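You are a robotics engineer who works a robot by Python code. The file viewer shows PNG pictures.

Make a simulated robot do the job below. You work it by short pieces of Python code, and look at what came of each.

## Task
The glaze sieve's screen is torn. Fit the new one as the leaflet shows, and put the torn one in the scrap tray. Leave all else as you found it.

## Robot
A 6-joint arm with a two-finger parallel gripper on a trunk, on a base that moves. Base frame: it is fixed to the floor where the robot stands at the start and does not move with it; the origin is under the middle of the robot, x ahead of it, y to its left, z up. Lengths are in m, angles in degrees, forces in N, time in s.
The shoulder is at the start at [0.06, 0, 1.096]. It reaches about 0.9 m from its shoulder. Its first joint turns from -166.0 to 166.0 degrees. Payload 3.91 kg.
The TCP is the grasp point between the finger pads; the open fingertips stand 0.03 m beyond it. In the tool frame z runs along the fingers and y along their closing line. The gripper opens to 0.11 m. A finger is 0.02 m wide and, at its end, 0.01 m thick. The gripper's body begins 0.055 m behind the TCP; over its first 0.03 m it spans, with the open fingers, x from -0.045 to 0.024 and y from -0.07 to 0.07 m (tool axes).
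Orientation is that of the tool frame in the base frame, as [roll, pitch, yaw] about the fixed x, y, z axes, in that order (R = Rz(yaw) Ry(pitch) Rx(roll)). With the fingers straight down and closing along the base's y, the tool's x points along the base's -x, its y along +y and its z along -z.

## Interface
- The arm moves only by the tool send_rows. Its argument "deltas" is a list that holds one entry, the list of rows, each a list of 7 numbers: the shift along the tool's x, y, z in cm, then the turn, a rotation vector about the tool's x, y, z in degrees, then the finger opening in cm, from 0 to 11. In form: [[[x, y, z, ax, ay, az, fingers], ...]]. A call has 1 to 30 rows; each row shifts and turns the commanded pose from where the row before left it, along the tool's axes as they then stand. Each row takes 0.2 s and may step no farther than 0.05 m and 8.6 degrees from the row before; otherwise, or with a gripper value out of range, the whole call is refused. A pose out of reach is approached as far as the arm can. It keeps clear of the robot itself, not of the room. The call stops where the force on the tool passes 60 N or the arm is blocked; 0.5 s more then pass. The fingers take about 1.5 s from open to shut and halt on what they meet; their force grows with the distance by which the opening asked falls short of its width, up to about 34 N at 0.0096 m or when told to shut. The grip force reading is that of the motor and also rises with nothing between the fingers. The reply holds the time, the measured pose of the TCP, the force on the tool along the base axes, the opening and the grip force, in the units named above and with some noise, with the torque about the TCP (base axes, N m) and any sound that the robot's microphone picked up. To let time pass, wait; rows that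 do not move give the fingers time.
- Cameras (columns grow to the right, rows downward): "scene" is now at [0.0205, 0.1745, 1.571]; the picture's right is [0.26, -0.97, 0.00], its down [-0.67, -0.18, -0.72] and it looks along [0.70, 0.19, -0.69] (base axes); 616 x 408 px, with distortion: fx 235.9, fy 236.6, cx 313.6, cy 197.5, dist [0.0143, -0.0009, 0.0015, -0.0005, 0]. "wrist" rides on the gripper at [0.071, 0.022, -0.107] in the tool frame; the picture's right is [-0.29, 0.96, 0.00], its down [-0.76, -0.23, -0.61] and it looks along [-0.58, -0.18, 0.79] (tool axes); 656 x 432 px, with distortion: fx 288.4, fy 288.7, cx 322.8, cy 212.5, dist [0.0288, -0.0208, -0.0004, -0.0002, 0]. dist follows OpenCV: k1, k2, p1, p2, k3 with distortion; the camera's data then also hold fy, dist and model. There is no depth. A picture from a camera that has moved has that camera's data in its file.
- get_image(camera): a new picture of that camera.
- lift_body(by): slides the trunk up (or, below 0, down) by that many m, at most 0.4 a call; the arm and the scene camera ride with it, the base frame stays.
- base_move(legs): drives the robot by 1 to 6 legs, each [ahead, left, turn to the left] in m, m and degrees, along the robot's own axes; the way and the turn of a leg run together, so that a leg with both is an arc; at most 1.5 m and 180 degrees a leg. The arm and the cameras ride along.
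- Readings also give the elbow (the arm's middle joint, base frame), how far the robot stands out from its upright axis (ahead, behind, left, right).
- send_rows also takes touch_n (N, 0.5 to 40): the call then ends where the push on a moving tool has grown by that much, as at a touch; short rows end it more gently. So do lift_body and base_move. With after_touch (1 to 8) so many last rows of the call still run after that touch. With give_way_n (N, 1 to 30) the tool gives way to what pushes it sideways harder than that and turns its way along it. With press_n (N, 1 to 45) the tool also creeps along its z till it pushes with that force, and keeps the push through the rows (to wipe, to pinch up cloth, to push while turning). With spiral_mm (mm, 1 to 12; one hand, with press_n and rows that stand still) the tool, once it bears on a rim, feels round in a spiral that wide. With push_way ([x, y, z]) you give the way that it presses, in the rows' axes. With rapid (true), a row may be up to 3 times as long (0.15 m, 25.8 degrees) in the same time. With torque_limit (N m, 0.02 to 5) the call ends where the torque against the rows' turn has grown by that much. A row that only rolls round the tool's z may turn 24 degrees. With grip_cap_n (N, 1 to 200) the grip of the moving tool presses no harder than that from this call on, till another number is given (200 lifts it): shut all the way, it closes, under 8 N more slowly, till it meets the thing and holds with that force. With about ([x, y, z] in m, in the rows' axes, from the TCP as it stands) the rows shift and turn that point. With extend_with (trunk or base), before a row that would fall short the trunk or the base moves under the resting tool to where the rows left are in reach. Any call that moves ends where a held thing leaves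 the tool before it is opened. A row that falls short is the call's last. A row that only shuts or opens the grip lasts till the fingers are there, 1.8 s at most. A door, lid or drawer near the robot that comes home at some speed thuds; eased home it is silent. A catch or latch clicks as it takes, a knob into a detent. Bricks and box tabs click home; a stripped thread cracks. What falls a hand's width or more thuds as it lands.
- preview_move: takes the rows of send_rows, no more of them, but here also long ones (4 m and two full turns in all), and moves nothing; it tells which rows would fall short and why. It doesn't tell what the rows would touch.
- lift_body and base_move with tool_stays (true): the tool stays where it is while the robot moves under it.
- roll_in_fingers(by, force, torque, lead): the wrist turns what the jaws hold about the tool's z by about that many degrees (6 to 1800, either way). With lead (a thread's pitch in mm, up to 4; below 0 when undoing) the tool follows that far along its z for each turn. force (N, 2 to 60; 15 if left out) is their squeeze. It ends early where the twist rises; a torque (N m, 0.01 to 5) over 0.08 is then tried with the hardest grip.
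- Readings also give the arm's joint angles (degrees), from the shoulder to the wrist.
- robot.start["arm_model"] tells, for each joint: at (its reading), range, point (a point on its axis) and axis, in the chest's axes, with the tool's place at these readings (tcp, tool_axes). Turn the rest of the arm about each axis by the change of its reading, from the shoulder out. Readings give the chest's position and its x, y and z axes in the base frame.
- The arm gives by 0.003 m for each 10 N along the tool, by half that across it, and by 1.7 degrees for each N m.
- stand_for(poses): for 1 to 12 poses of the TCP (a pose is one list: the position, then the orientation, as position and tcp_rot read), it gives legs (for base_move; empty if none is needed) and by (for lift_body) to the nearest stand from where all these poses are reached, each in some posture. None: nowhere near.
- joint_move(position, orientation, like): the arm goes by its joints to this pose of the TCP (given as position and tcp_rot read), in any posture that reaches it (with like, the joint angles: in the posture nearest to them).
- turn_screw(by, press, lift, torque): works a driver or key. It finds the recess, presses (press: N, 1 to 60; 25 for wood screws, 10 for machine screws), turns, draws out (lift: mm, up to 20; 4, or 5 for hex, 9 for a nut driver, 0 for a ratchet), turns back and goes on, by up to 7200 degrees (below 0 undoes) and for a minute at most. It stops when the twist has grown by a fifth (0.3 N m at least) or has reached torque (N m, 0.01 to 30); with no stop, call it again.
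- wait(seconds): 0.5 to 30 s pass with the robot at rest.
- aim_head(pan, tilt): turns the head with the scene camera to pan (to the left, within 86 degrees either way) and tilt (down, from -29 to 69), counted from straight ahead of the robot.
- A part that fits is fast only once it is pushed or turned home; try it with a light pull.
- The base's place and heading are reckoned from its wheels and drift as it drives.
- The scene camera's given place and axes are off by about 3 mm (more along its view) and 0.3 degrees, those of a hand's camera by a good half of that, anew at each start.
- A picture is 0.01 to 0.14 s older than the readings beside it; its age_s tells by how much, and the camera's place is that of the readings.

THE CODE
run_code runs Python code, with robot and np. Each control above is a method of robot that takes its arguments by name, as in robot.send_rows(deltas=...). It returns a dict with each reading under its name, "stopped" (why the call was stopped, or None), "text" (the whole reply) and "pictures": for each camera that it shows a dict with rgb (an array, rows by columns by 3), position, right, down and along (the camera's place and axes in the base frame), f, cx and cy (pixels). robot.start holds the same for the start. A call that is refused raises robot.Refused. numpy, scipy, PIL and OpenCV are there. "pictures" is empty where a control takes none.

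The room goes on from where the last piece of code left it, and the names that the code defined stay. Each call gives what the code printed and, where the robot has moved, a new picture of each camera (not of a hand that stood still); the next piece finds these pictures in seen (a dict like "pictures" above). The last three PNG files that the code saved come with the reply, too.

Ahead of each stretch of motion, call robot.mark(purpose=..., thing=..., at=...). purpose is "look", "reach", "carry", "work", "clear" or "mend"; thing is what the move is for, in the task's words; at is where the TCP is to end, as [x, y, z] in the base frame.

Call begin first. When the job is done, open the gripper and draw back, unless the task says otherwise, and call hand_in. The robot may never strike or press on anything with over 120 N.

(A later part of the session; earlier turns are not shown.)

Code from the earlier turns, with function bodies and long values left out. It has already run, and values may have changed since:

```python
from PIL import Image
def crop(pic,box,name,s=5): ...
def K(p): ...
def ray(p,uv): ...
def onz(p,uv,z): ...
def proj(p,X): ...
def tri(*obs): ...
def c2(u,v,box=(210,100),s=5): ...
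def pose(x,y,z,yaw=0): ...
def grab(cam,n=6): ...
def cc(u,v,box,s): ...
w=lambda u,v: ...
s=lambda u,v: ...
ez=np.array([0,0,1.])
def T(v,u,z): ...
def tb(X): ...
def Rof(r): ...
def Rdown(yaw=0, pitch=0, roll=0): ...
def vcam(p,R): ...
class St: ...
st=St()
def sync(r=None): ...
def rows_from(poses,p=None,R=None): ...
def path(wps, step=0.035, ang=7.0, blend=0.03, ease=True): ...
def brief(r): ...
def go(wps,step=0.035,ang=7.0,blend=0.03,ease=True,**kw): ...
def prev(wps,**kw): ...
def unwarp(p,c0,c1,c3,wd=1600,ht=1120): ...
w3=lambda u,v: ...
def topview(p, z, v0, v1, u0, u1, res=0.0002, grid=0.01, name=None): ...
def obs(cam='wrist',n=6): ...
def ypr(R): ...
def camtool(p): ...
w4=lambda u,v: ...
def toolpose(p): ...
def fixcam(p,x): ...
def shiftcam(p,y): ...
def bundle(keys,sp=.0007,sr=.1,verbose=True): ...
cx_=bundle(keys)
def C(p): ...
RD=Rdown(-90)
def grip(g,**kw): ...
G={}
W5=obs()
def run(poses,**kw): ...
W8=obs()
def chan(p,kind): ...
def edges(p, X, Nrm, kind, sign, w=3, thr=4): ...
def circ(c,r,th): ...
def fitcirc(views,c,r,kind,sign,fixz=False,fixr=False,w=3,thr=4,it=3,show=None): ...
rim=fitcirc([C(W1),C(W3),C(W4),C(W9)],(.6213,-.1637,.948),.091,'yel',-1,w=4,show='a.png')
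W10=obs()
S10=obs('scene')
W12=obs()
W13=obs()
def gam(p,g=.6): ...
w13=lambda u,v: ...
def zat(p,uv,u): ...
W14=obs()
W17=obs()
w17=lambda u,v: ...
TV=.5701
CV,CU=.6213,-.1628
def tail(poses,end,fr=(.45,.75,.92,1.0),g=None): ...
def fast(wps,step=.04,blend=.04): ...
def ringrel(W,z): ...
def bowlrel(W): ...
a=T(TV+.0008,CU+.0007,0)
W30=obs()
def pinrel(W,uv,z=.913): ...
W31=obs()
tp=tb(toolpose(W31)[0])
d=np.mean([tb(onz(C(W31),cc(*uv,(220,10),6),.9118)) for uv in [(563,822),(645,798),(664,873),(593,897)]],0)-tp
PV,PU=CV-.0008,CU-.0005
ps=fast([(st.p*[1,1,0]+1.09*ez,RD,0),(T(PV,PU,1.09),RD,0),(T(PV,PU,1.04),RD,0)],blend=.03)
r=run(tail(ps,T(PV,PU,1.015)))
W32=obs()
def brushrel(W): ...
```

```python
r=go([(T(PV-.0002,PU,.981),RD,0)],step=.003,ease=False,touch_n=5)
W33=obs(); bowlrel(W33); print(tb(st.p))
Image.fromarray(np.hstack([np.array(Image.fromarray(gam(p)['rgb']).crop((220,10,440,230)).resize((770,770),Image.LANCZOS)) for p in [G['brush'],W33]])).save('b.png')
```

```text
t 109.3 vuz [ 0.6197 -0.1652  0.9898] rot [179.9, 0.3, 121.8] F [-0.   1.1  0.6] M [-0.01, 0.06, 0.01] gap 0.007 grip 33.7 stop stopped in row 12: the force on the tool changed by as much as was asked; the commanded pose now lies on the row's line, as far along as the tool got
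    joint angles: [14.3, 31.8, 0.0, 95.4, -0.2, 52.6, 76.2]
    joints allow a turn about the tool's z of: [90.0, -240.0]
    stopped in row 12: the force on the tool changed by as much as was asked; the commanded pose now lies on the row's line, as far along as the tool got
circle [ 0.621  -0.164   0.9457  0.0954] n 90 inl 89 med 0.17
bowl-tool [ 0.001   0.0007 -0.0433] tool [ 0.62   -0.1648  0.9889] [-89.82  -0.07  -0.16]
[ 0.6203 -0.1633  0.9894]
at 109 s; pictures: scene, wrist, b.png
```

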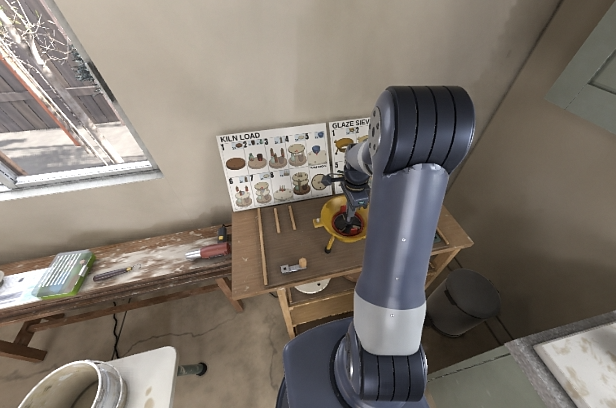

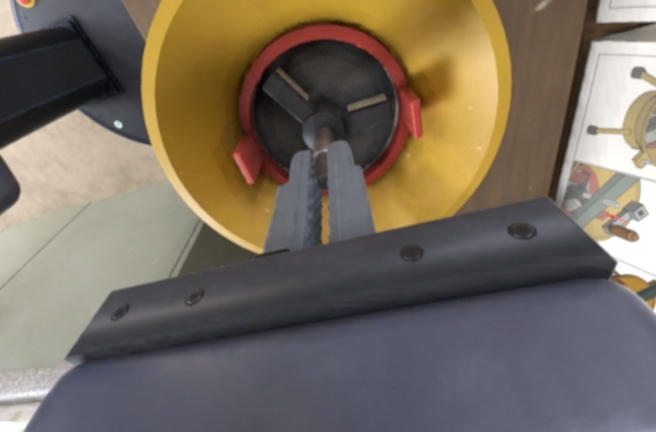

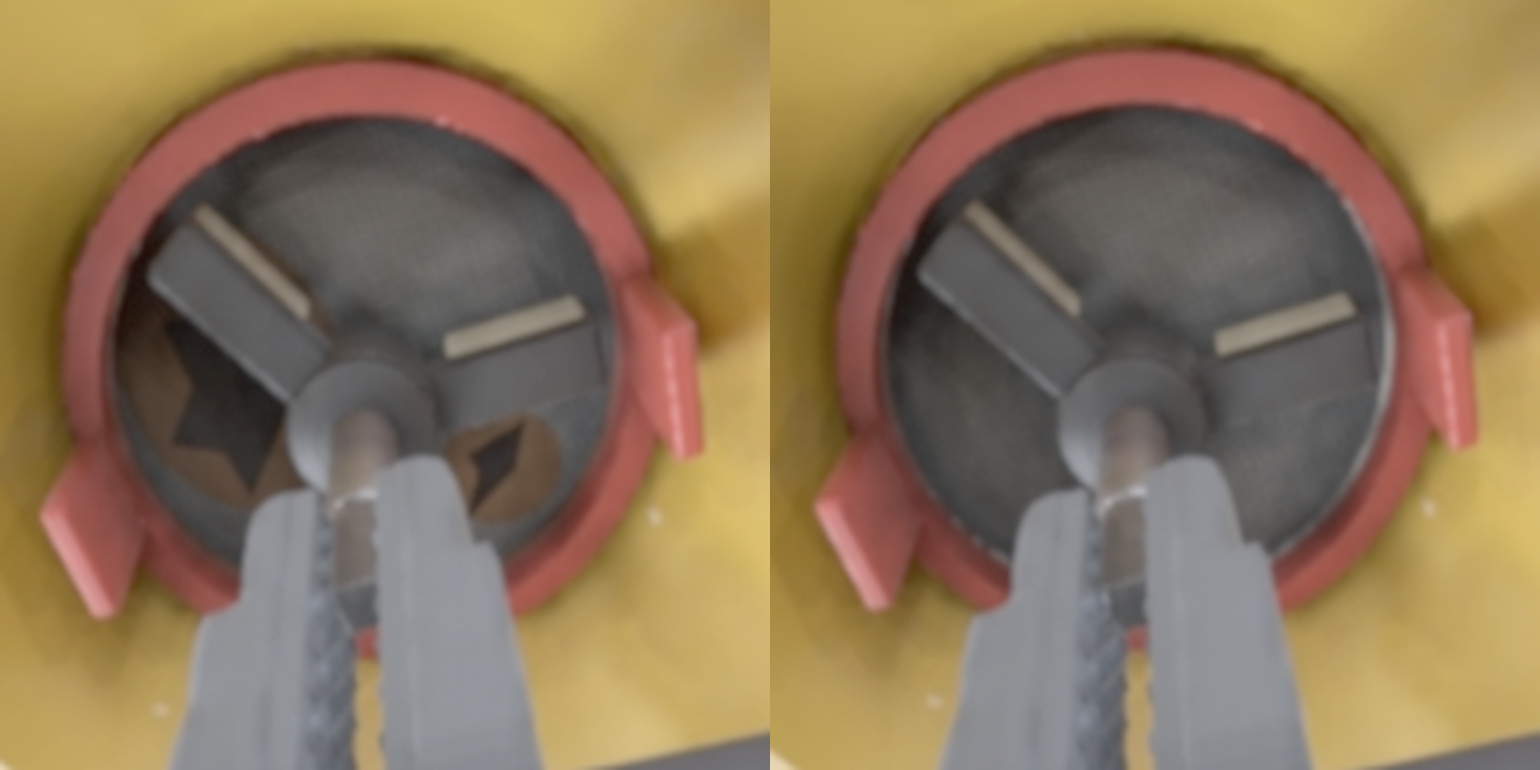

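```python
robot.mark(purpose="clear",thing="brush",at=list(map(float,T(PV,PU,1.03))))
r=grip(2.2)
G['brush_rel2']=obs(); b=bowlrel(G['brush_rel2'])
robot.mark(purpose="reach",thing="bar",at=list(map(float,T(.532,-.365,.863))))
ps=fast([(st.p*[1,1,0]+1.05*ez,RD,2.4),(T(.532,-.365,1.04),RD,4.0),(T(.532,-.365,.91),RD,4.0)],blend=.035)
r=run(tail(ps,T(.532,-.365,.885)))
W34=obs(); print(tb(toolpose(W34)[0]),ypr(toolpose(W34)[1]))
def holerel(W,z):
    tp=tb(toolpose(W)[0]); x=fitcirc([C(W)],(tp[0],tp[1],z),.007,'lum',1,fixz=True,thr=3,w=5); print('hole-tool',x[:3]-tp); return x[:3]-tp
holerel(W12,tb(toolpose(W12)[0])[2]-.0215); holerel(G['bar_rel'],tb(toolpose(G['bar_rel'])[0])[2]-.0215); d=holerel(W34,.8415)
crop(gam(G['brush_rel2']),(220,10,440,230),'a.png',4);crop(W34,(200,0,460,260),'b.png',4)
```

```text
t 110.1 vuz [ 0.6198 -0.1659  0.9898] rot [180.0, 0.3, 121.8] F [0.4 0.1 0. ] M [-0.01, -0.01, -0.01] gap 0.0222 grip 0.0 stop None
    mean force: [-0.48, 0.12, 0.0]
    joint angles: [14.3, 31.9, 0.0, 95.3, -0.2, 52.8, 76.2]
    joints allow a turn about the tool's z of: [90.0, -240.0]
circle [ 0.6196 -0.1645  0.9467  0.0954] n 85 inl 84 med 0.19
bowl-tool [ 0.0006  0.0015 -0.0433] tool [ 0.619  -0.166   0.9901] [-89.75   0.09  -0.22]
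t 113.6 vuz [ 0.5304 -0.3675  0.8833] rot [-180.0, 0.1, 121.5] F [-0.4 -0.   0.3] M [-0.04, -0.03, 0.0] gap 0.0399 grip 0.1 stop None
    joint angles: [44.1, 46.8, 0.0, 93.7, -0.3, 39.4, 46.6]
    joints allow a turn about the tool's z of: [120.0, -220.0]
[ 0.5317 -0.3672  0.8828] [-89.9941   0.048   -0.2624]
circle [ 0.5301 -0.3672  0.8414  0.0067] n 180 inl 180 med 0.1
hole-tool [-0.0004 -0.0005 -0.0215]
circle [ 0.5303 -0.3662  0.8417  0.0067] n 180 inl 180 med 0.08
hole-tool [-0.0008 -0.0004 -0.0215]
circle [ 0.5316 -0.3672  0.8415  0.0067] n 180 inl 180 med 0.1
hole-tool [-0.0001 -0.     -0.0413]
at 114 s; pictures: scene, wrist, a.png, b.png
```

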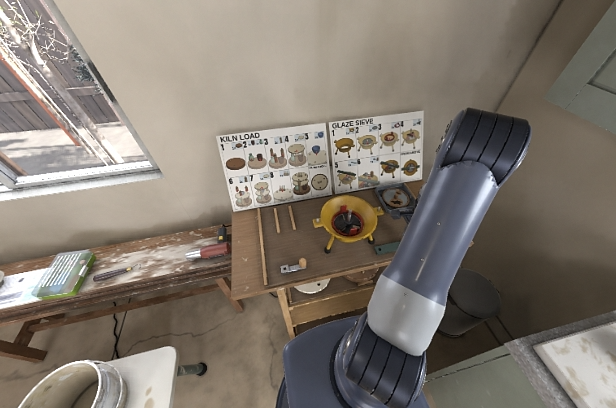

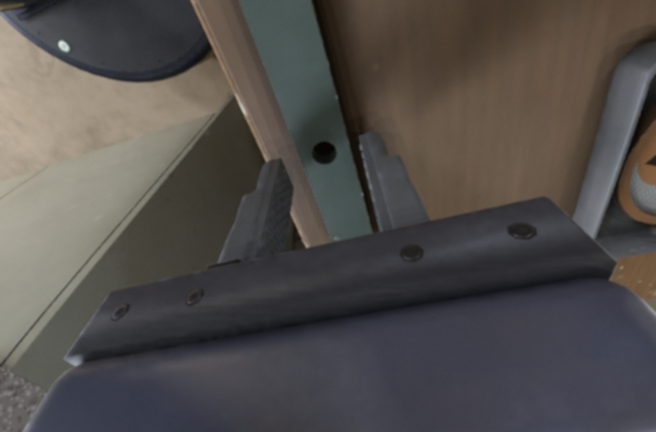

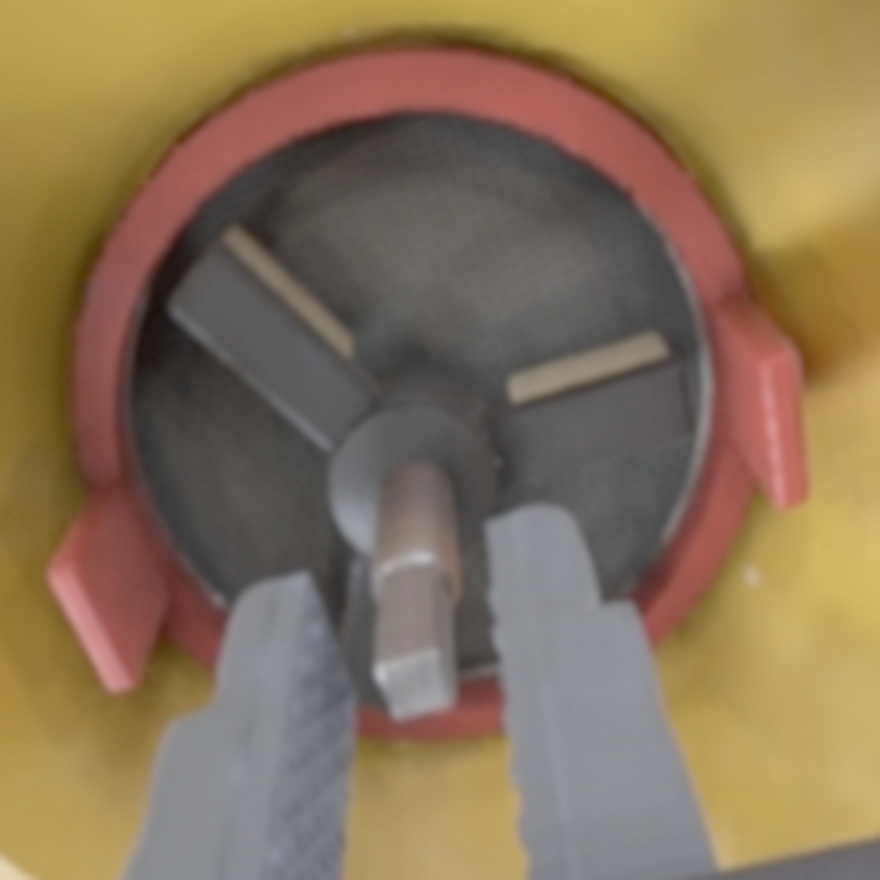

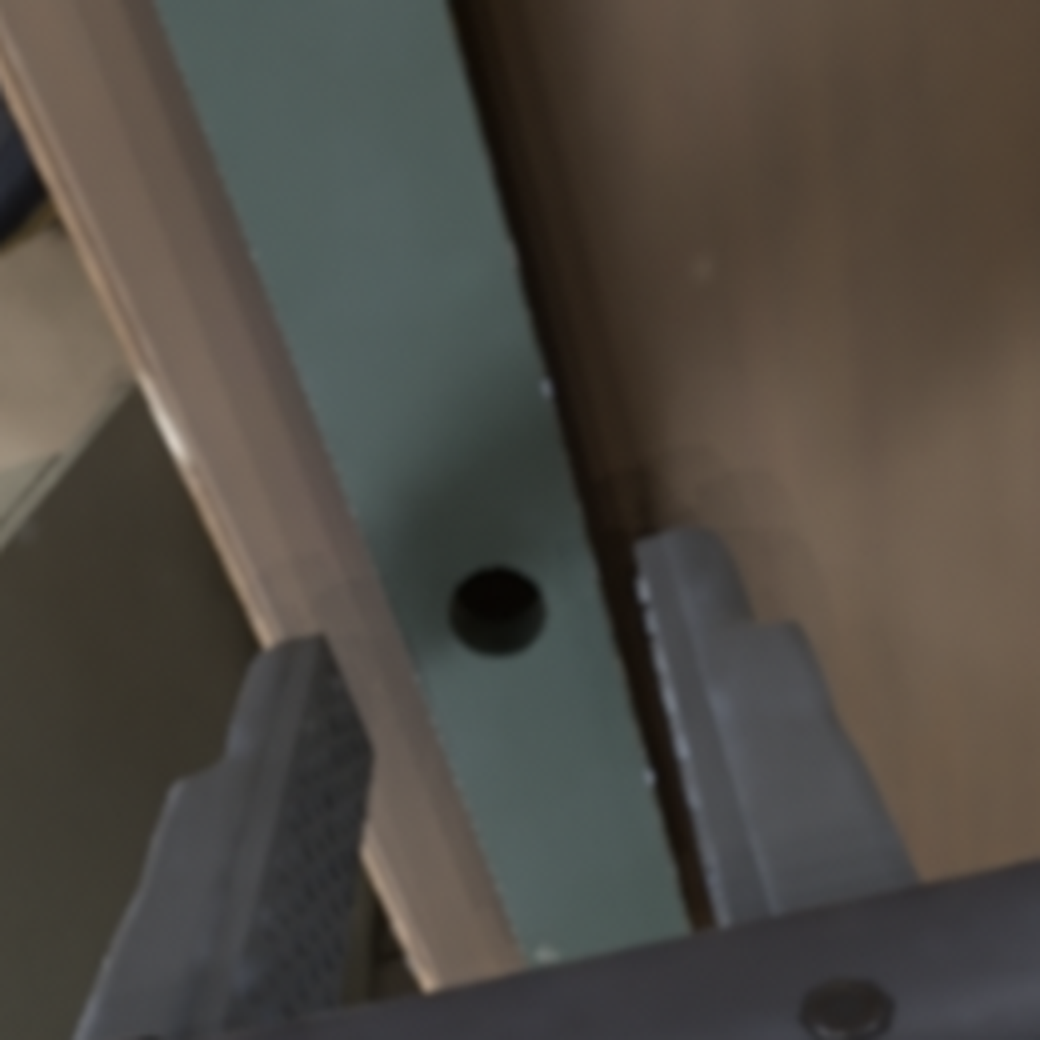

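```python
r=run(tail([(st.p,st.R,4.0)],T(.532,-.3648,.865),g=3.8)[1:])
r=grip(0)
G['bar2']=obs(); holerel(G['bar2'],tb(toolpose(G['bar2'])[0])[2]-.0215); print(tb(toolpose(G['bar2'])[0]),ypr(toolpose(G['bar2'])[1]))
assert .026<r['finger_gap']<.030
robot.mark(purpose="carry",thing="bar",at=list(map(float,T(CV,CU,.978))))
ps=fast([(T(.532,-.3648,1.05),RD,0),(T(CV,CU,1.05),RD,0),(T(CV,CU,1.032),RD,0)],blend=.03)
r=run(tail(ps,T(CV,CU,1.016)))
W35=obs(); S35=obs('scene')
print('then'); bowlrel(G['bar']); bowlrel(W10); holerel(W10,tb(toolpose(W10)[0])[2]-.0215)
print('now'); bowlrel(W35); holerel(W35,tb(toolpose(W35)[0])[2]-.0215)
Image.fromarray(np.hstack([np.array(Image.fromarray(gam(p)['rgb']).crop((220,0,420,250)).resize((800,1000),Image.LANCZOS)) for p in [W10,W35]])).save('b.png')
Image.fromarray(np.hstack([np.array(Image.fromarray(gam(p)['rgb']).crop((305,195,375,245)).resize((840,600),Image.LANCZOS)) for p in [S10,S35]])).save('c.png')
```

```text
t 115.0 vuz [ 0.5323 -0.3668  0.8639] rot [-179.9, 0.0, 121.5] F [-0.1  0.9 -0.5] M [0.0, -0.01, -0.02] gap 0.0387 grip 0.1 stop None
    joint angles: [44.1, 49.4, 0.0, 93.3, -0.3, 37.2, 46.6]
    joints allow a turn about the tool's z of: [120.0, -220.0]
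t 115.8 vuz [ 0.5318 -0.368   0.8629] rot [-179.8, 0.1, 121.5] F [-1.   0.1 -0.3] M [-0.05, -0.01, 0.01] gap 0.0276 grip 33.5 stop None
    mean force: [-0.07, 0.3, -0.02]
    joint angles: [44.1, 49.6, 0.0, 93.2, -0.3, 37.3, 46.7]
    joints allow a turn about the tool's z of: [120.0, -220.0]
circle [ 0.5315 -0.3649  0.8428  0.0067] n 179 inl 179 med 0.1
hole-tool [-0.0004  0.0009 -0.0215]
[ 0.5318 -0.3658  0.8643] [-90.0441   0.2338  -0.051 ]
t 119.3 vuz [ 0.6197 -0.163   1.0153] rot [-179.8, 0.2, 121.5] F [ 0.  -0.1 -2.1] M [0.0, 0.0, -0.01] gap 0.0276 grip 33.7 stop None
    joint angles: [14.1, 29.3, 0.0, 93.8, -0.2, 57.1, 76.4]
    joints allow a turn about the tool's z of: [90.0, -240.0]
then
circle [ 0.6202 -0.164   0.9454  0.0954] n 80 inl 79 med 0.15
bowl-tool [-0.0004 -0.0001 -0.0331] tool [ 0.6206 -0.164   0.9784] [-89.89   0.11   0.07]
circle [ 0.6207 -0.1625  0.9451  0.0954] n 98 inl 97 med 0.13
bowl-tool [-0.0001 -0.0002 -0.0705] tool [ 0.6208 -0.1624  1.0156] [-89.75   0.11   0.11]
circle [ 0.6204 -0.1631  0.9941  0.0065] n 180 inl 116 med 0.21
hole-tool [-0.0004 -0.0007 -0.0215]
now
circle [ 0.6207 -0.1634  0.9457  0.0954] n 98 inl 97 med 0.14
bowl-tool [ 0.      0.0005 -0.0691] tool [ 0.6206 -0.164   1.0148] [-90.01   0.24  -0.06]
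circle [ 0.6203 -0.1631  0.9933  0.0067] n 180 inl 114 med 0.4
hole-tool [-0.0003  0.0008 -0.0215]
at 119 s; pictures: scene, wrist, b.png, c.png
```

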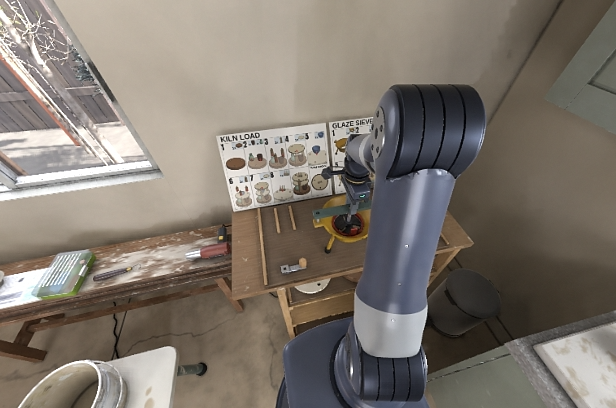

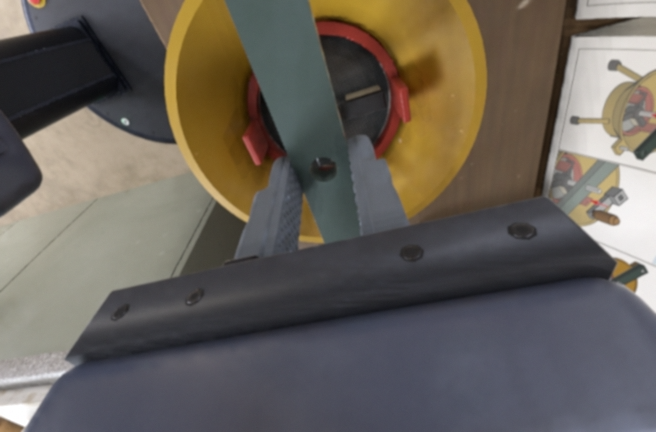

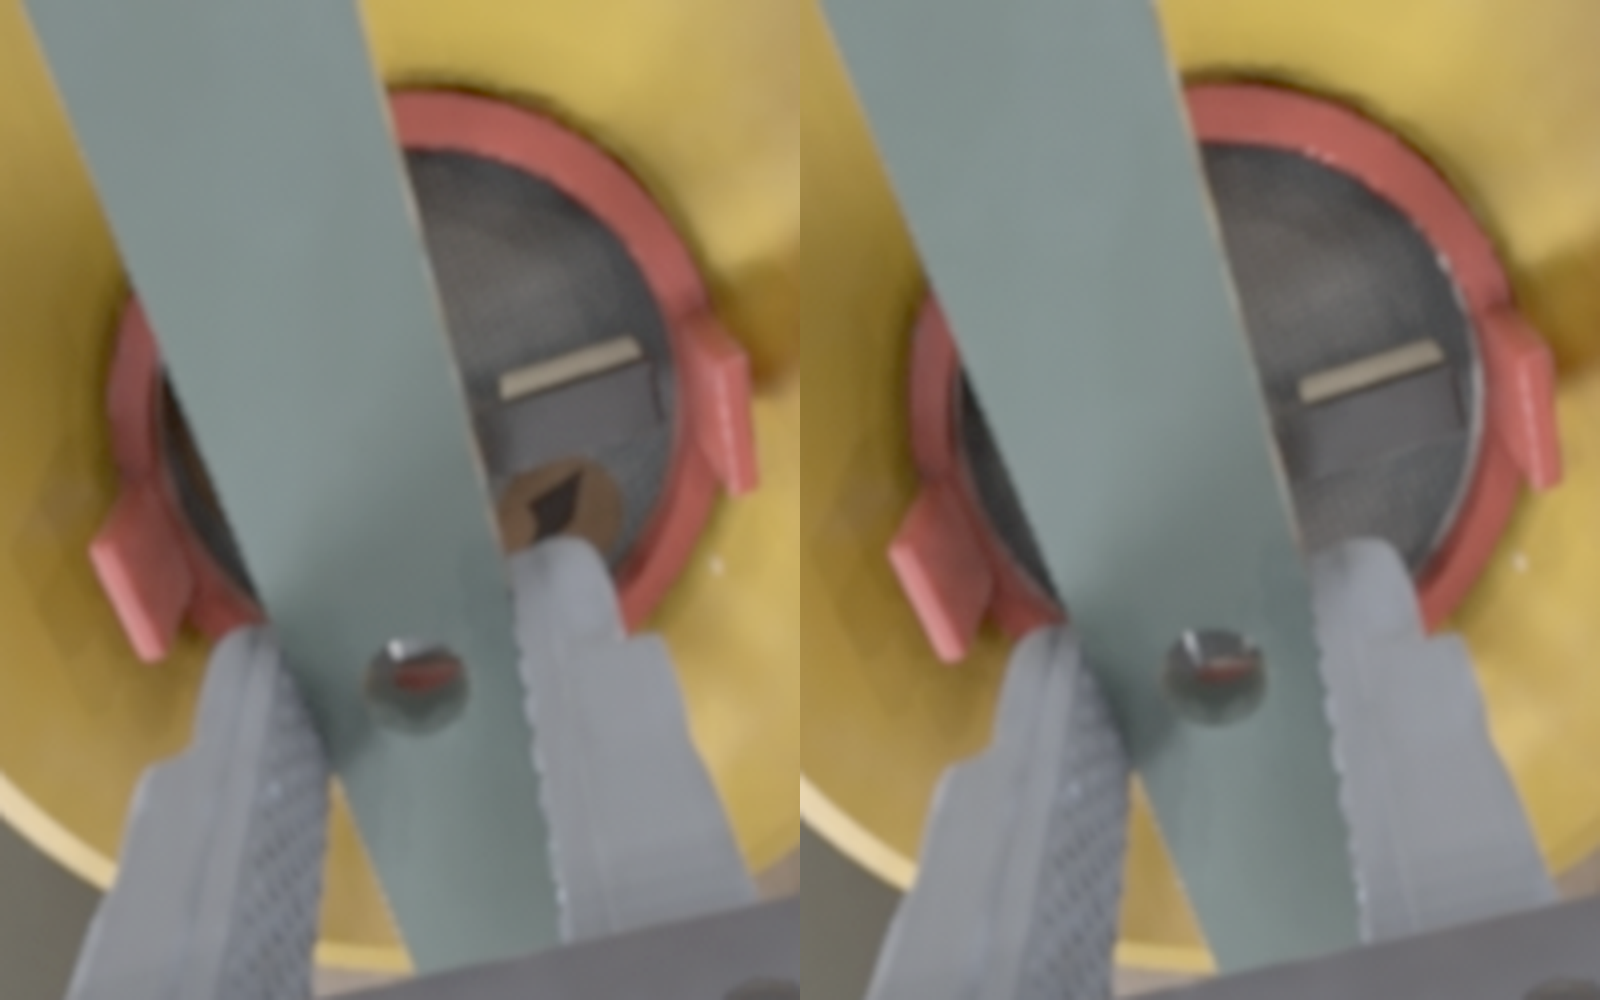

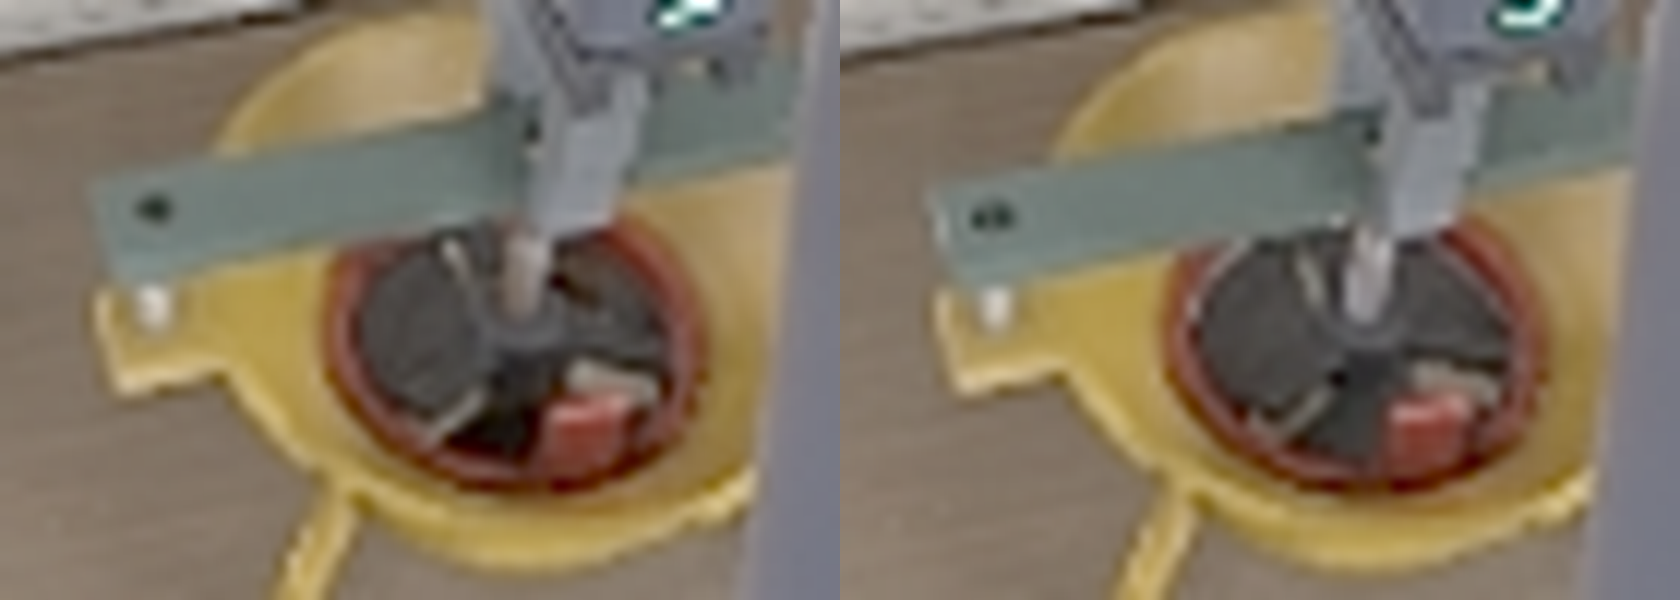

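```python
W=G['brush_rel2']; b=fitcirc([C(W)],rim[:3],rim[3],'yel',-1,fixr=True)
print('shaft-bowl',np.mean([tb(onz(C(W),cc(*uv,(220,10),4),b[2]+.0315)) for uv in [(373,666),(436,646),(457,702),(394,720)]],0)-b[:3])
robot.mark(purpose="work",thing="bar",at=list(map(float,T(CV,CU,.978))))
RB=Rdown(-89.85); a=T(CV-.0001,CU-.0008,0)
ps=[(a+z*ez,RB,0) for z in np.arange(1.014,.9755,-.003)]
r=run(ps,touch_n=4)
W36=obs(); S36=obs('scene'); bowlrel(W36); print(tb(st.p))
Image.fromarray(np.hstack([np.array(Image.fromarray(gam(p)['rgb']).crop((220,0,420,250)).resize((800,1000),Image.LANCZOS)) for p in [G['bar'],W36]])).save('b.png')
crop(gam(S36),(305,195,375,245),'c.png',12)
```

```text
circle [ 0.6196 -0.1645  0.9467  0.0954] n 85 inl 84 med 0.19
shaft-bowl [-0.001  -0.0013  0.0315]
t 122.7 vuz [ 0.6216 -0.1662  0.979 ] rot [-179.8, 0.1, 121.5] F [ 1.7  1.5 -2. ] M [0.05, 0.0, -0.01] gap 0.0276 grip 33.9 stop stopped in row 13: the force on the tool changed by as much as was asked; the commanded pose now lies on the row's line, as far along as the tool got
    joint angles: [14.3, 33.1, 0.0, 95.4, -0.2, 51.6, 76.3]
    joints allow a turn about the tool's z of: [90.0, -240.0]
    heard: snap
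    stopped in row 13: the force on the tool changed by as much as was asked; the commanded pose now lies on the row's line, as far along as the tool got
circle [ 0.6195 -0.1635  0.9452  0.0954] n 81 inl 80 med 0.15
bowl-tool [-0.0006  0.0008 -0.0335] tool [ 0.6201 -0.1643  0.9787] [-89.97   0.23  -0.17]
[ 0.6212 -0.1636  0.9788]
at 123 s; pictures: scene, wrist, b.png, c.png
```

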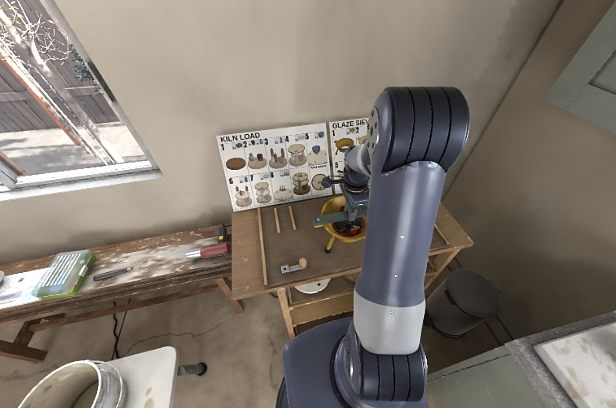

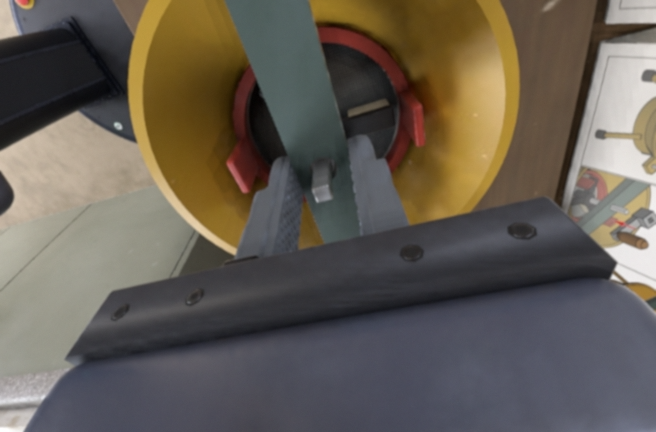

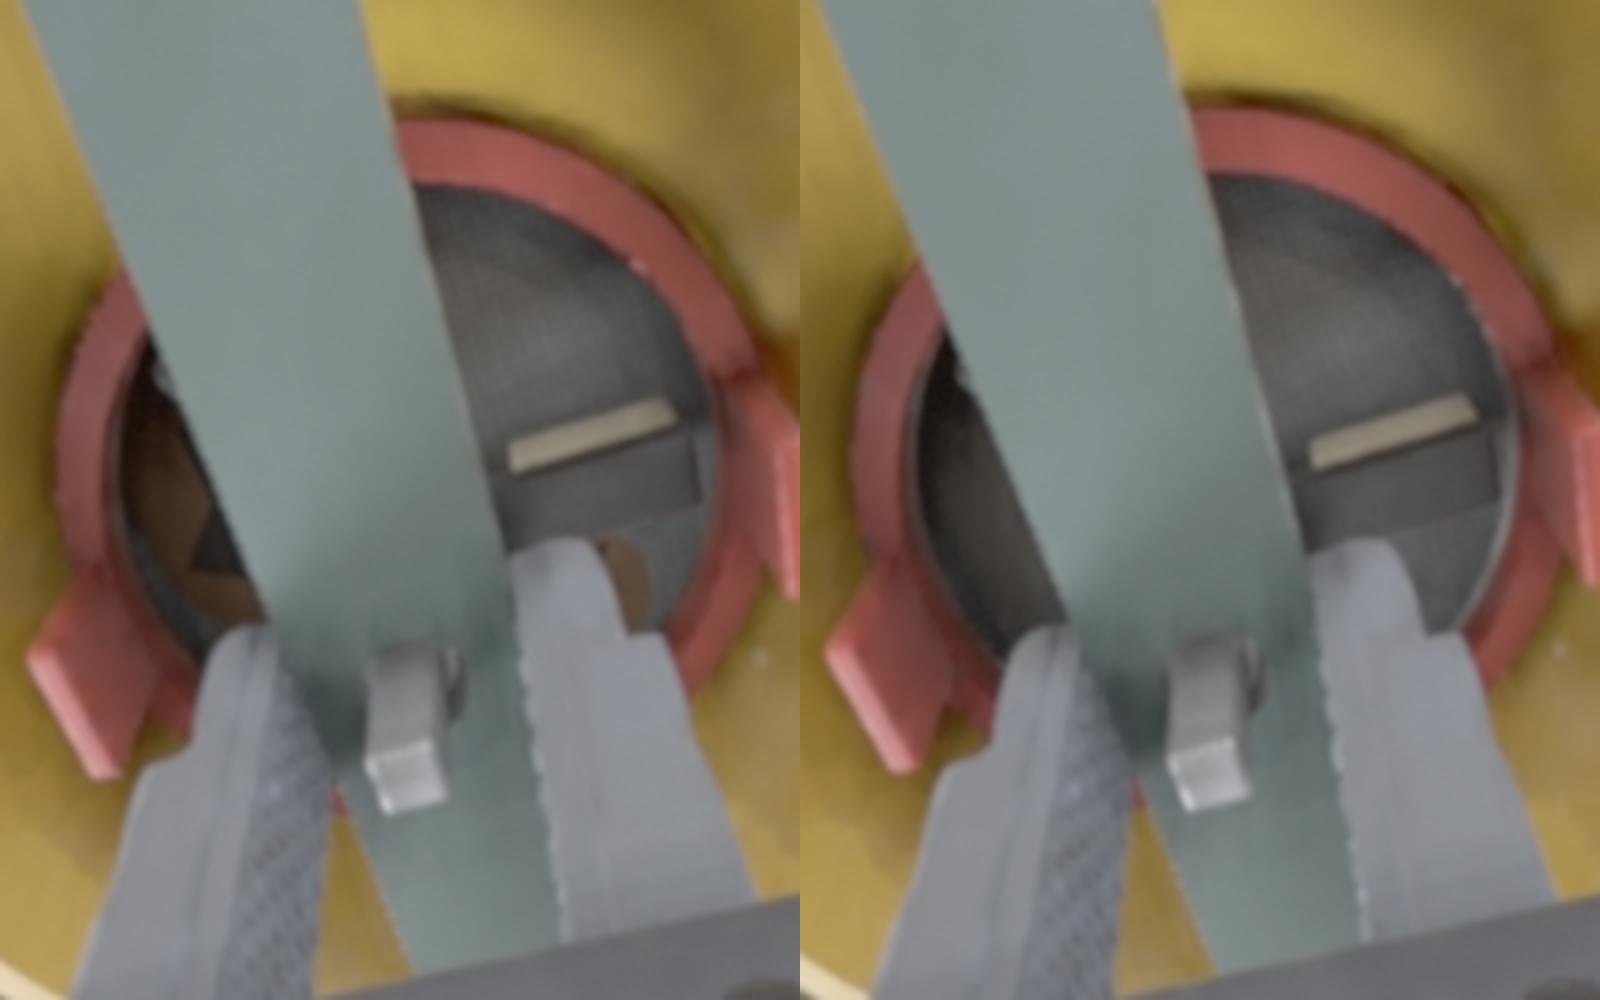

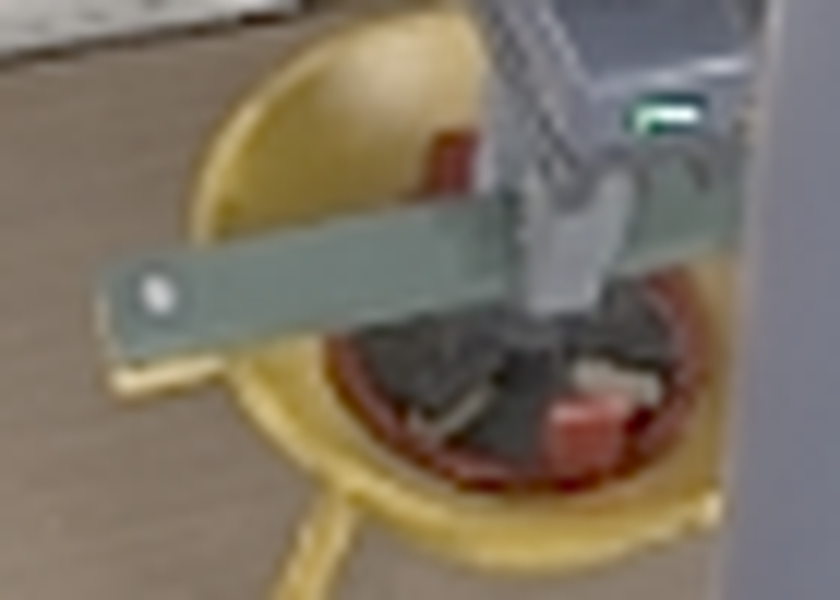

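```python
robot.mark(purpose="clear",thing="bar",at=list(map(float,T(CV,CU,1.03))))
r=grip(4.0)
G['bar_rel2']=obs()
robot.mark(purpose="reach",thing="crank",at=list(map(float,T(.535,.075,.863))))
ps=fast([(st.p*[1,1,0]+1.05*ez,RB,4.0),(T(.535,.075,1.04),RD,3.8),(T(.535,.075,.915),RD,3.8)],blend=.035)
r=run(tail(ps,T(.535,.075,.888)))
W37=obs(); print(tb(toolpose(W37)[0]),ypr(toolpose(W37)[1]))
crop(G['bar_rel2'],(280,140,370,220),'a.png',12);crop(W37,(270,110,380,210),'b.png',12); crop(W8,(270,120,380,220),'c.png',12)
```

```text
t 123.4 vuz [ 0.6209 -0.1653  0.9791] rot [179.7, 0.3, 121.5] F [-0.4 -0.   0.3] M [-0.01, -0.01, 0.0] gap 0.0397 grip 0.1 stop None
    mean force: [0.06, 1.19, -0.43]
    joint angles: [14.3, 32.9, 0.0, 95.7, -0.2, 50.9, 76.3]
    joints allow a turn about the tool's z of: [90.0, -240.0]
t 127.1 vuz [0.5339 0.0745 0.8864] rot [179.8, 0.2, 121.5] F [ 0.4 -0.3  0.5] M [-0.03, 0.0, 0.02] gap 0.0379 grip 0.1 stop None
    joint angles: [-23.2, 39.1, 0.0, 111.0, -0.4, 29.9, 114.0]
    joints allow a turn about the tool's z of: [60.0, -280.0]
[0.5357 0.0744 0.8848] [-90.0235  -0.0739  -0.1844]
at 127 s; pictures: scene, wrist, a.png, b.png, c.png
```

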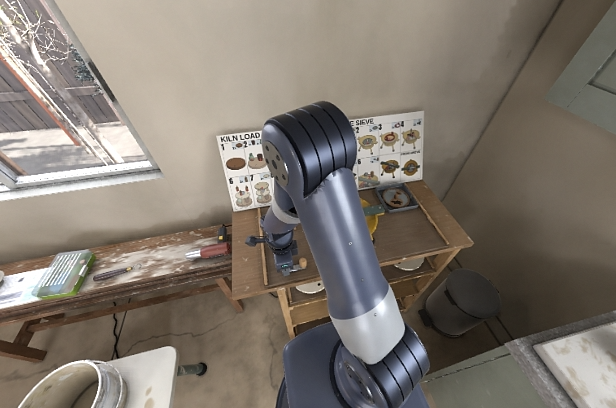

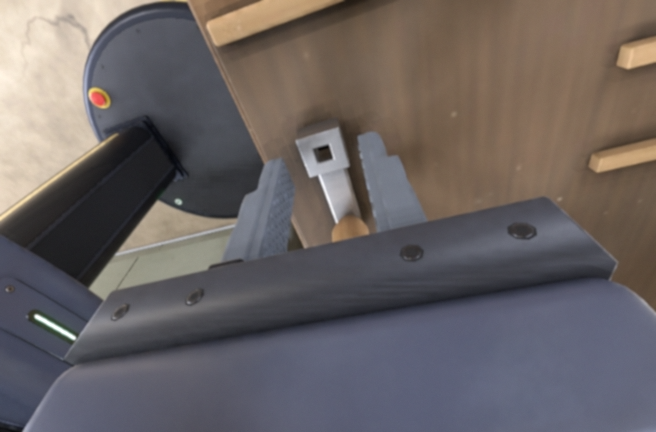

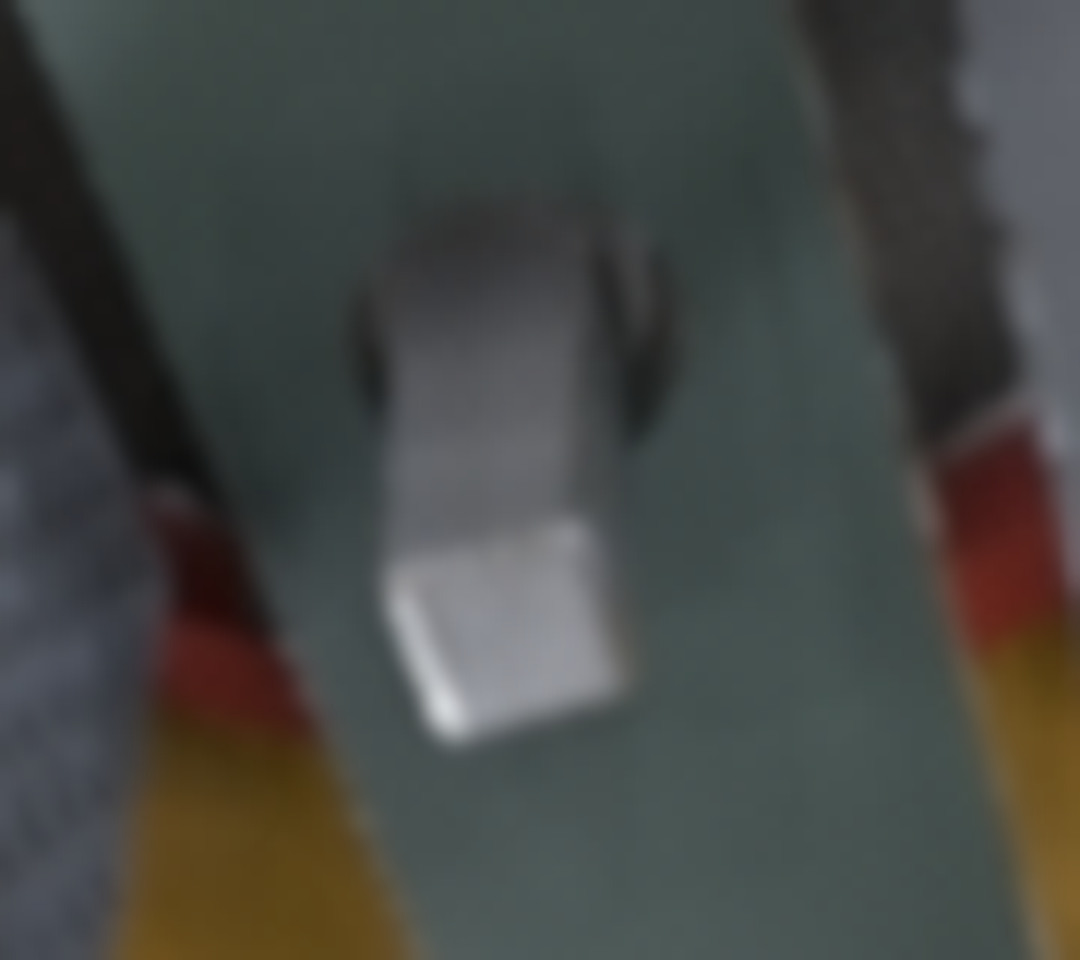

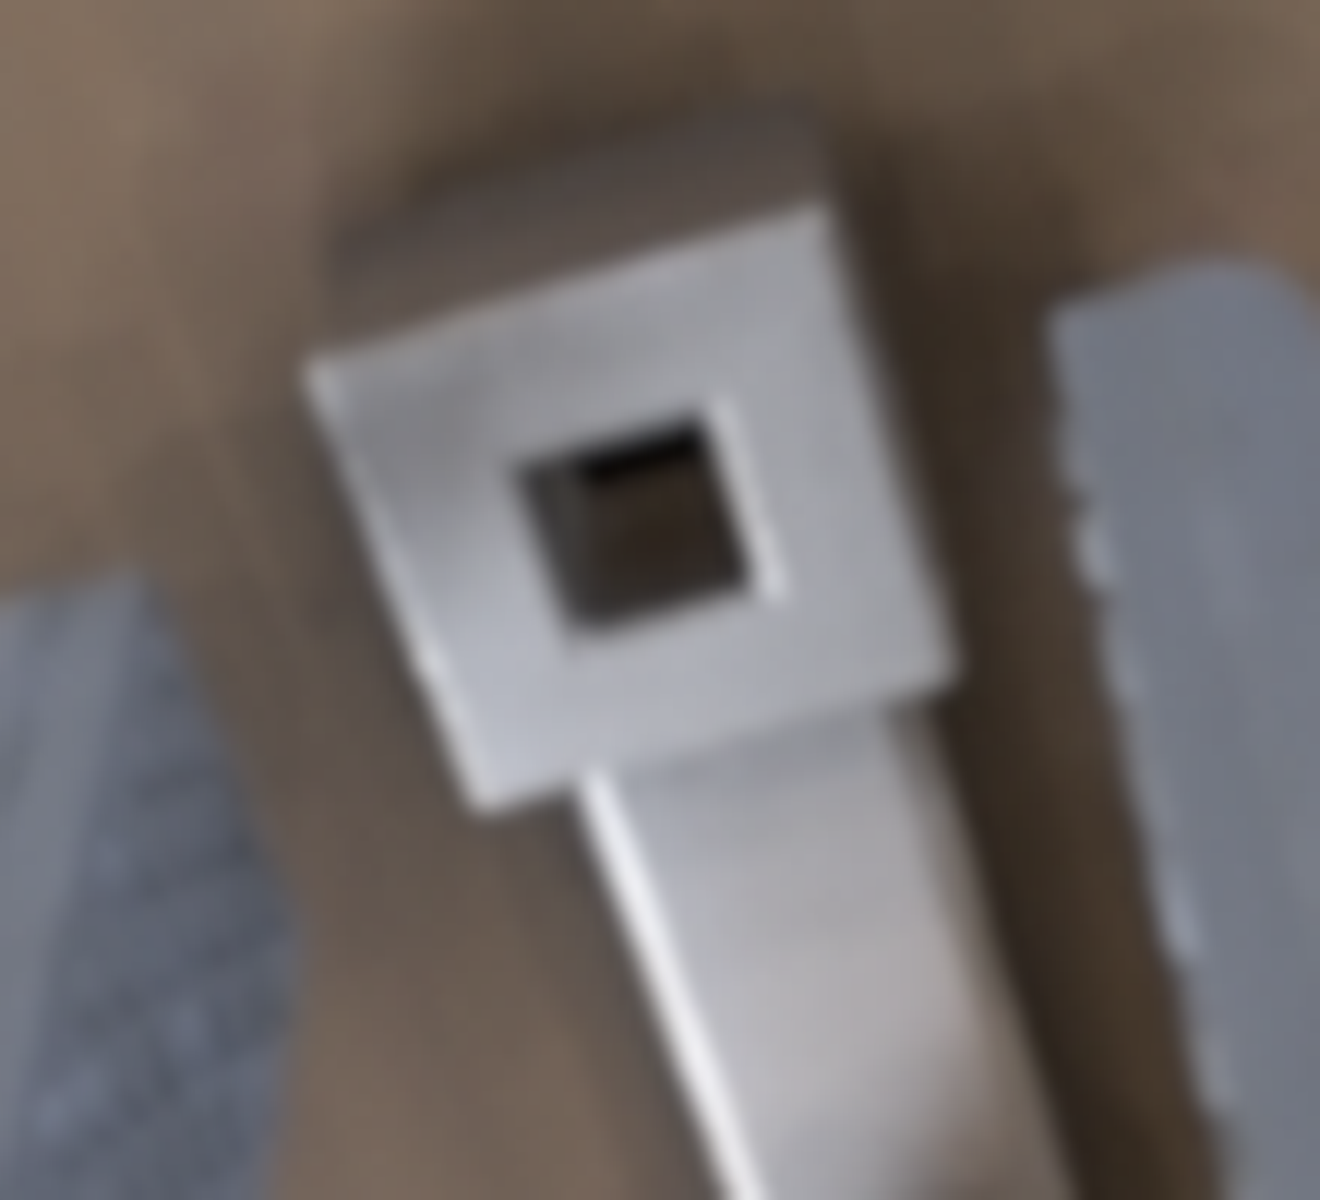

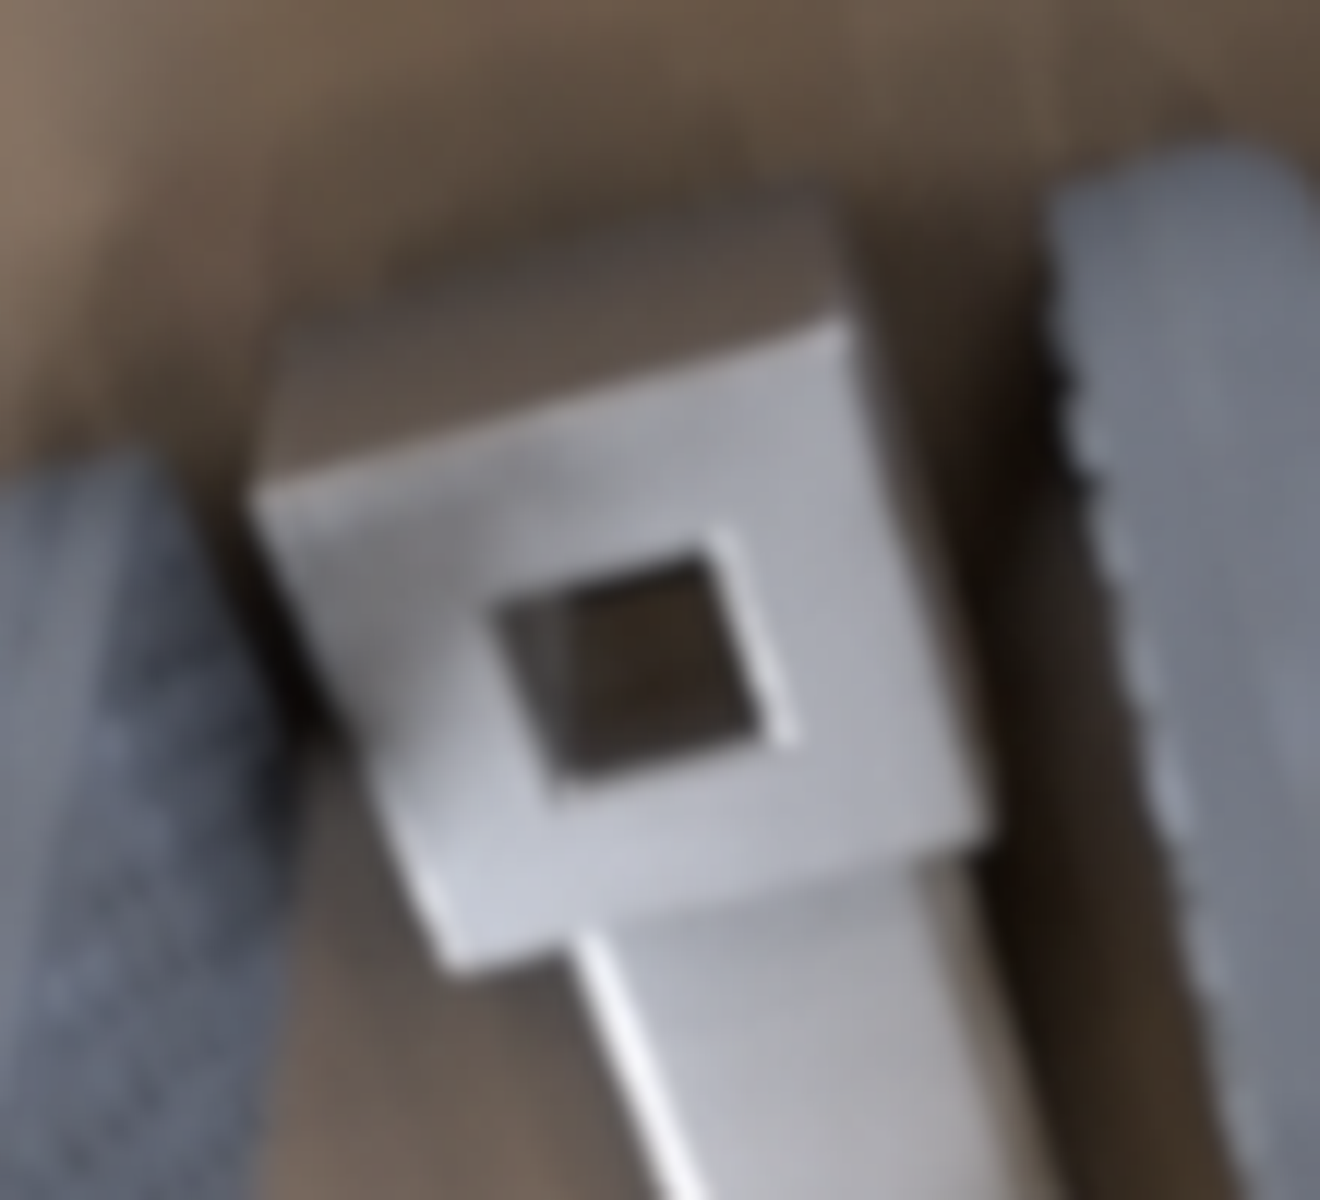

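```python
def quad(W,uvs,box,s,z):
    X=np.array([tb(onz(C(W),cc(*uv,box,s),z)) for uv in uvs])
    e=[X[(i+1)%4]-X[i] for i in range(4)]
    ang=np.mean([((np.degrees(np.arctan2(a[1],a[0]))+45)%90)-45 for a in e])
    print('  sides',[round(np.linalg.norm(a)*1000,1) for a in e],'yaw',round(ang,2)); return X.mean(0)
t8=tb(toolpose(W8)[0]); h8=quad(W8,[(245,495),(850,315),(995,835),(450,985)],(270,120),12,t8[2]-.017)-t8; print('hub-tool then',h8)
t37=tb(toolpose(W37)[0]); h37=quad(W37,[(302,362),(828,198),(965,680),(480,820)],(270,110),12,.8455)-t37; print('hub-tool now',h37)
W=G['bar_rel2']; b=fitcirc([C(W)],rim[:3],rim[3],'yel',-1,fixr=True)
sh=quad(W,[(378,570),(583,513),(635,692),(445,752)],(280,140),12,b[2]+.0315)-b[:3]; print('shaft-bowl',sh)
W=W13; b=fitcirc([C(W)],rim[:3],rim[3],'yel',-1,fixr=True)
print('old shaft-bowl',quad(W,[(655,1008),(742,980),(775,1066),(690,1100)],(220,0),7,b[2]+.0315)-b[:3])
dz=h8[2]-h37[2]
assert abs(h37[0])<.003 and abs(h37[1])<.003 and .018<dz<.028
e=T(.535+(h37[0]+.0004)*.7,.075+(h37[1]-h8[1])*.7,.888-dz-.0005)
r=run(tail([(st.p,st.R,3.8)],e,g=3.4)[1:])
r=grip(0)
G['crank2']=obs()
assert .022<r['finger_gap']<.026
robot.mark(purpose="carry",thing="crank",at=list(map(float,T(CV,CU,.99))))
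KV,KU=CV+sh[0],CU+sh[1]-h8[1]
ps=fast([(st.p*[1,1,0]+1.05*ez,RD,0),(T(KV,KU,1.05),RD,0),(T(KV,KU,1.034),RD,0)],blend=.03)
r=run(tail(ps,T(KV,KU,1.018)))
W38=obs(); bowlrel(W38); print(KV,KU)
crop(W38,(270,120,380,220),'b.png',12); crop(W5,(270,120,380,220),'c.png',12)
```

```text
sides [np.float64(24.7), np.float64(24.4), np.float64(24.5), np.float64(24.7)] yaw 0.99
hub-tool then [-0.0009  0.0001 -0.017 ]
  sides [np.float64(24.1), np.float64(24.2), np.float64(24.2), np.float64(24.4)] yaw 0.88
hub-tool now [-0.0002  0.0008 -0.0393]
circle [ 0.6205 -0.1647  0.9456  0.0954] n 79 inl 77 med 0.15
  sides [np.float64(7.9), np.float64(8.2), np.float64(7.7), np.float64(8.6)] yaw 0.59
shaft-bowl [-0.0006 -0.0011  0.0315]
circle [ 0.621  -0.1642  0.9458  0.0954] n 104 inl 102 med 0.11
  sides [np.float64(7.4), np.float64(8.0), np.float64(7.7), np.float64(8.6)] yaw 3.8
old shaft-bowl [-0.001  -0.0003  0.0315]
t 128.4 vuz [0.5354 0.0751 0.8639] rot [179.8, 0.3, 121.5] F [-0.1  0.6  0.1] M [-0.03, 0.03, 0.02] gap 0.0351 grip 0.1 stop None
    joint angles: [-23.2, 42.9, 0.0, 110.5, -0.5, 26.6, 114.2]
    joints allow a turn about the tool's z of: [60.0, -280.0]
t 128.9 vuz [0.5356 0.0749 0.8644] rot [179.9, 0.3, 121.5] F [-0.7  0.4 -0.3] M [0.04, 0.0, 0.01] gap 0.0237 grip 34.2 stop None
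    mean force: [0.29, -0.08, -0.38]
    joint angles: [-23.2, 42.8, 0.0, 110.5, -0.6, 26.8, 114.3]
    joints allow a turn about the tool's z of: [60.0, -280.0]
t 132.6 vuz [ 0.6201 -0.1645  1.0174] rot [179.9, 0.2, 121.5] F [ 0.  -0.9 -1.2] M [-0.01, -0.01, -0.02] gap 0.0238 grip 34.2 stop None
    joint angles: [14.2, 28.8, 0.0, 93.8, -0.2, 57.3, 76.4]
    joints allow a turn about the tool's z of: [90.0, -240.0]
circle [ 0.62   -0.1649  0.945   0.0954] n 106 inl 101 med 0.18
bowl-tool [ 0.0006  0.0008 -0.0727] tool [ 0.6194 -0.1657  1.0177] [-90.07   0.11  -0.27]
0.6207202672857568 -0.16399297267131374
at 133 s; pictures: scene, wrist, b.png, c.png
```

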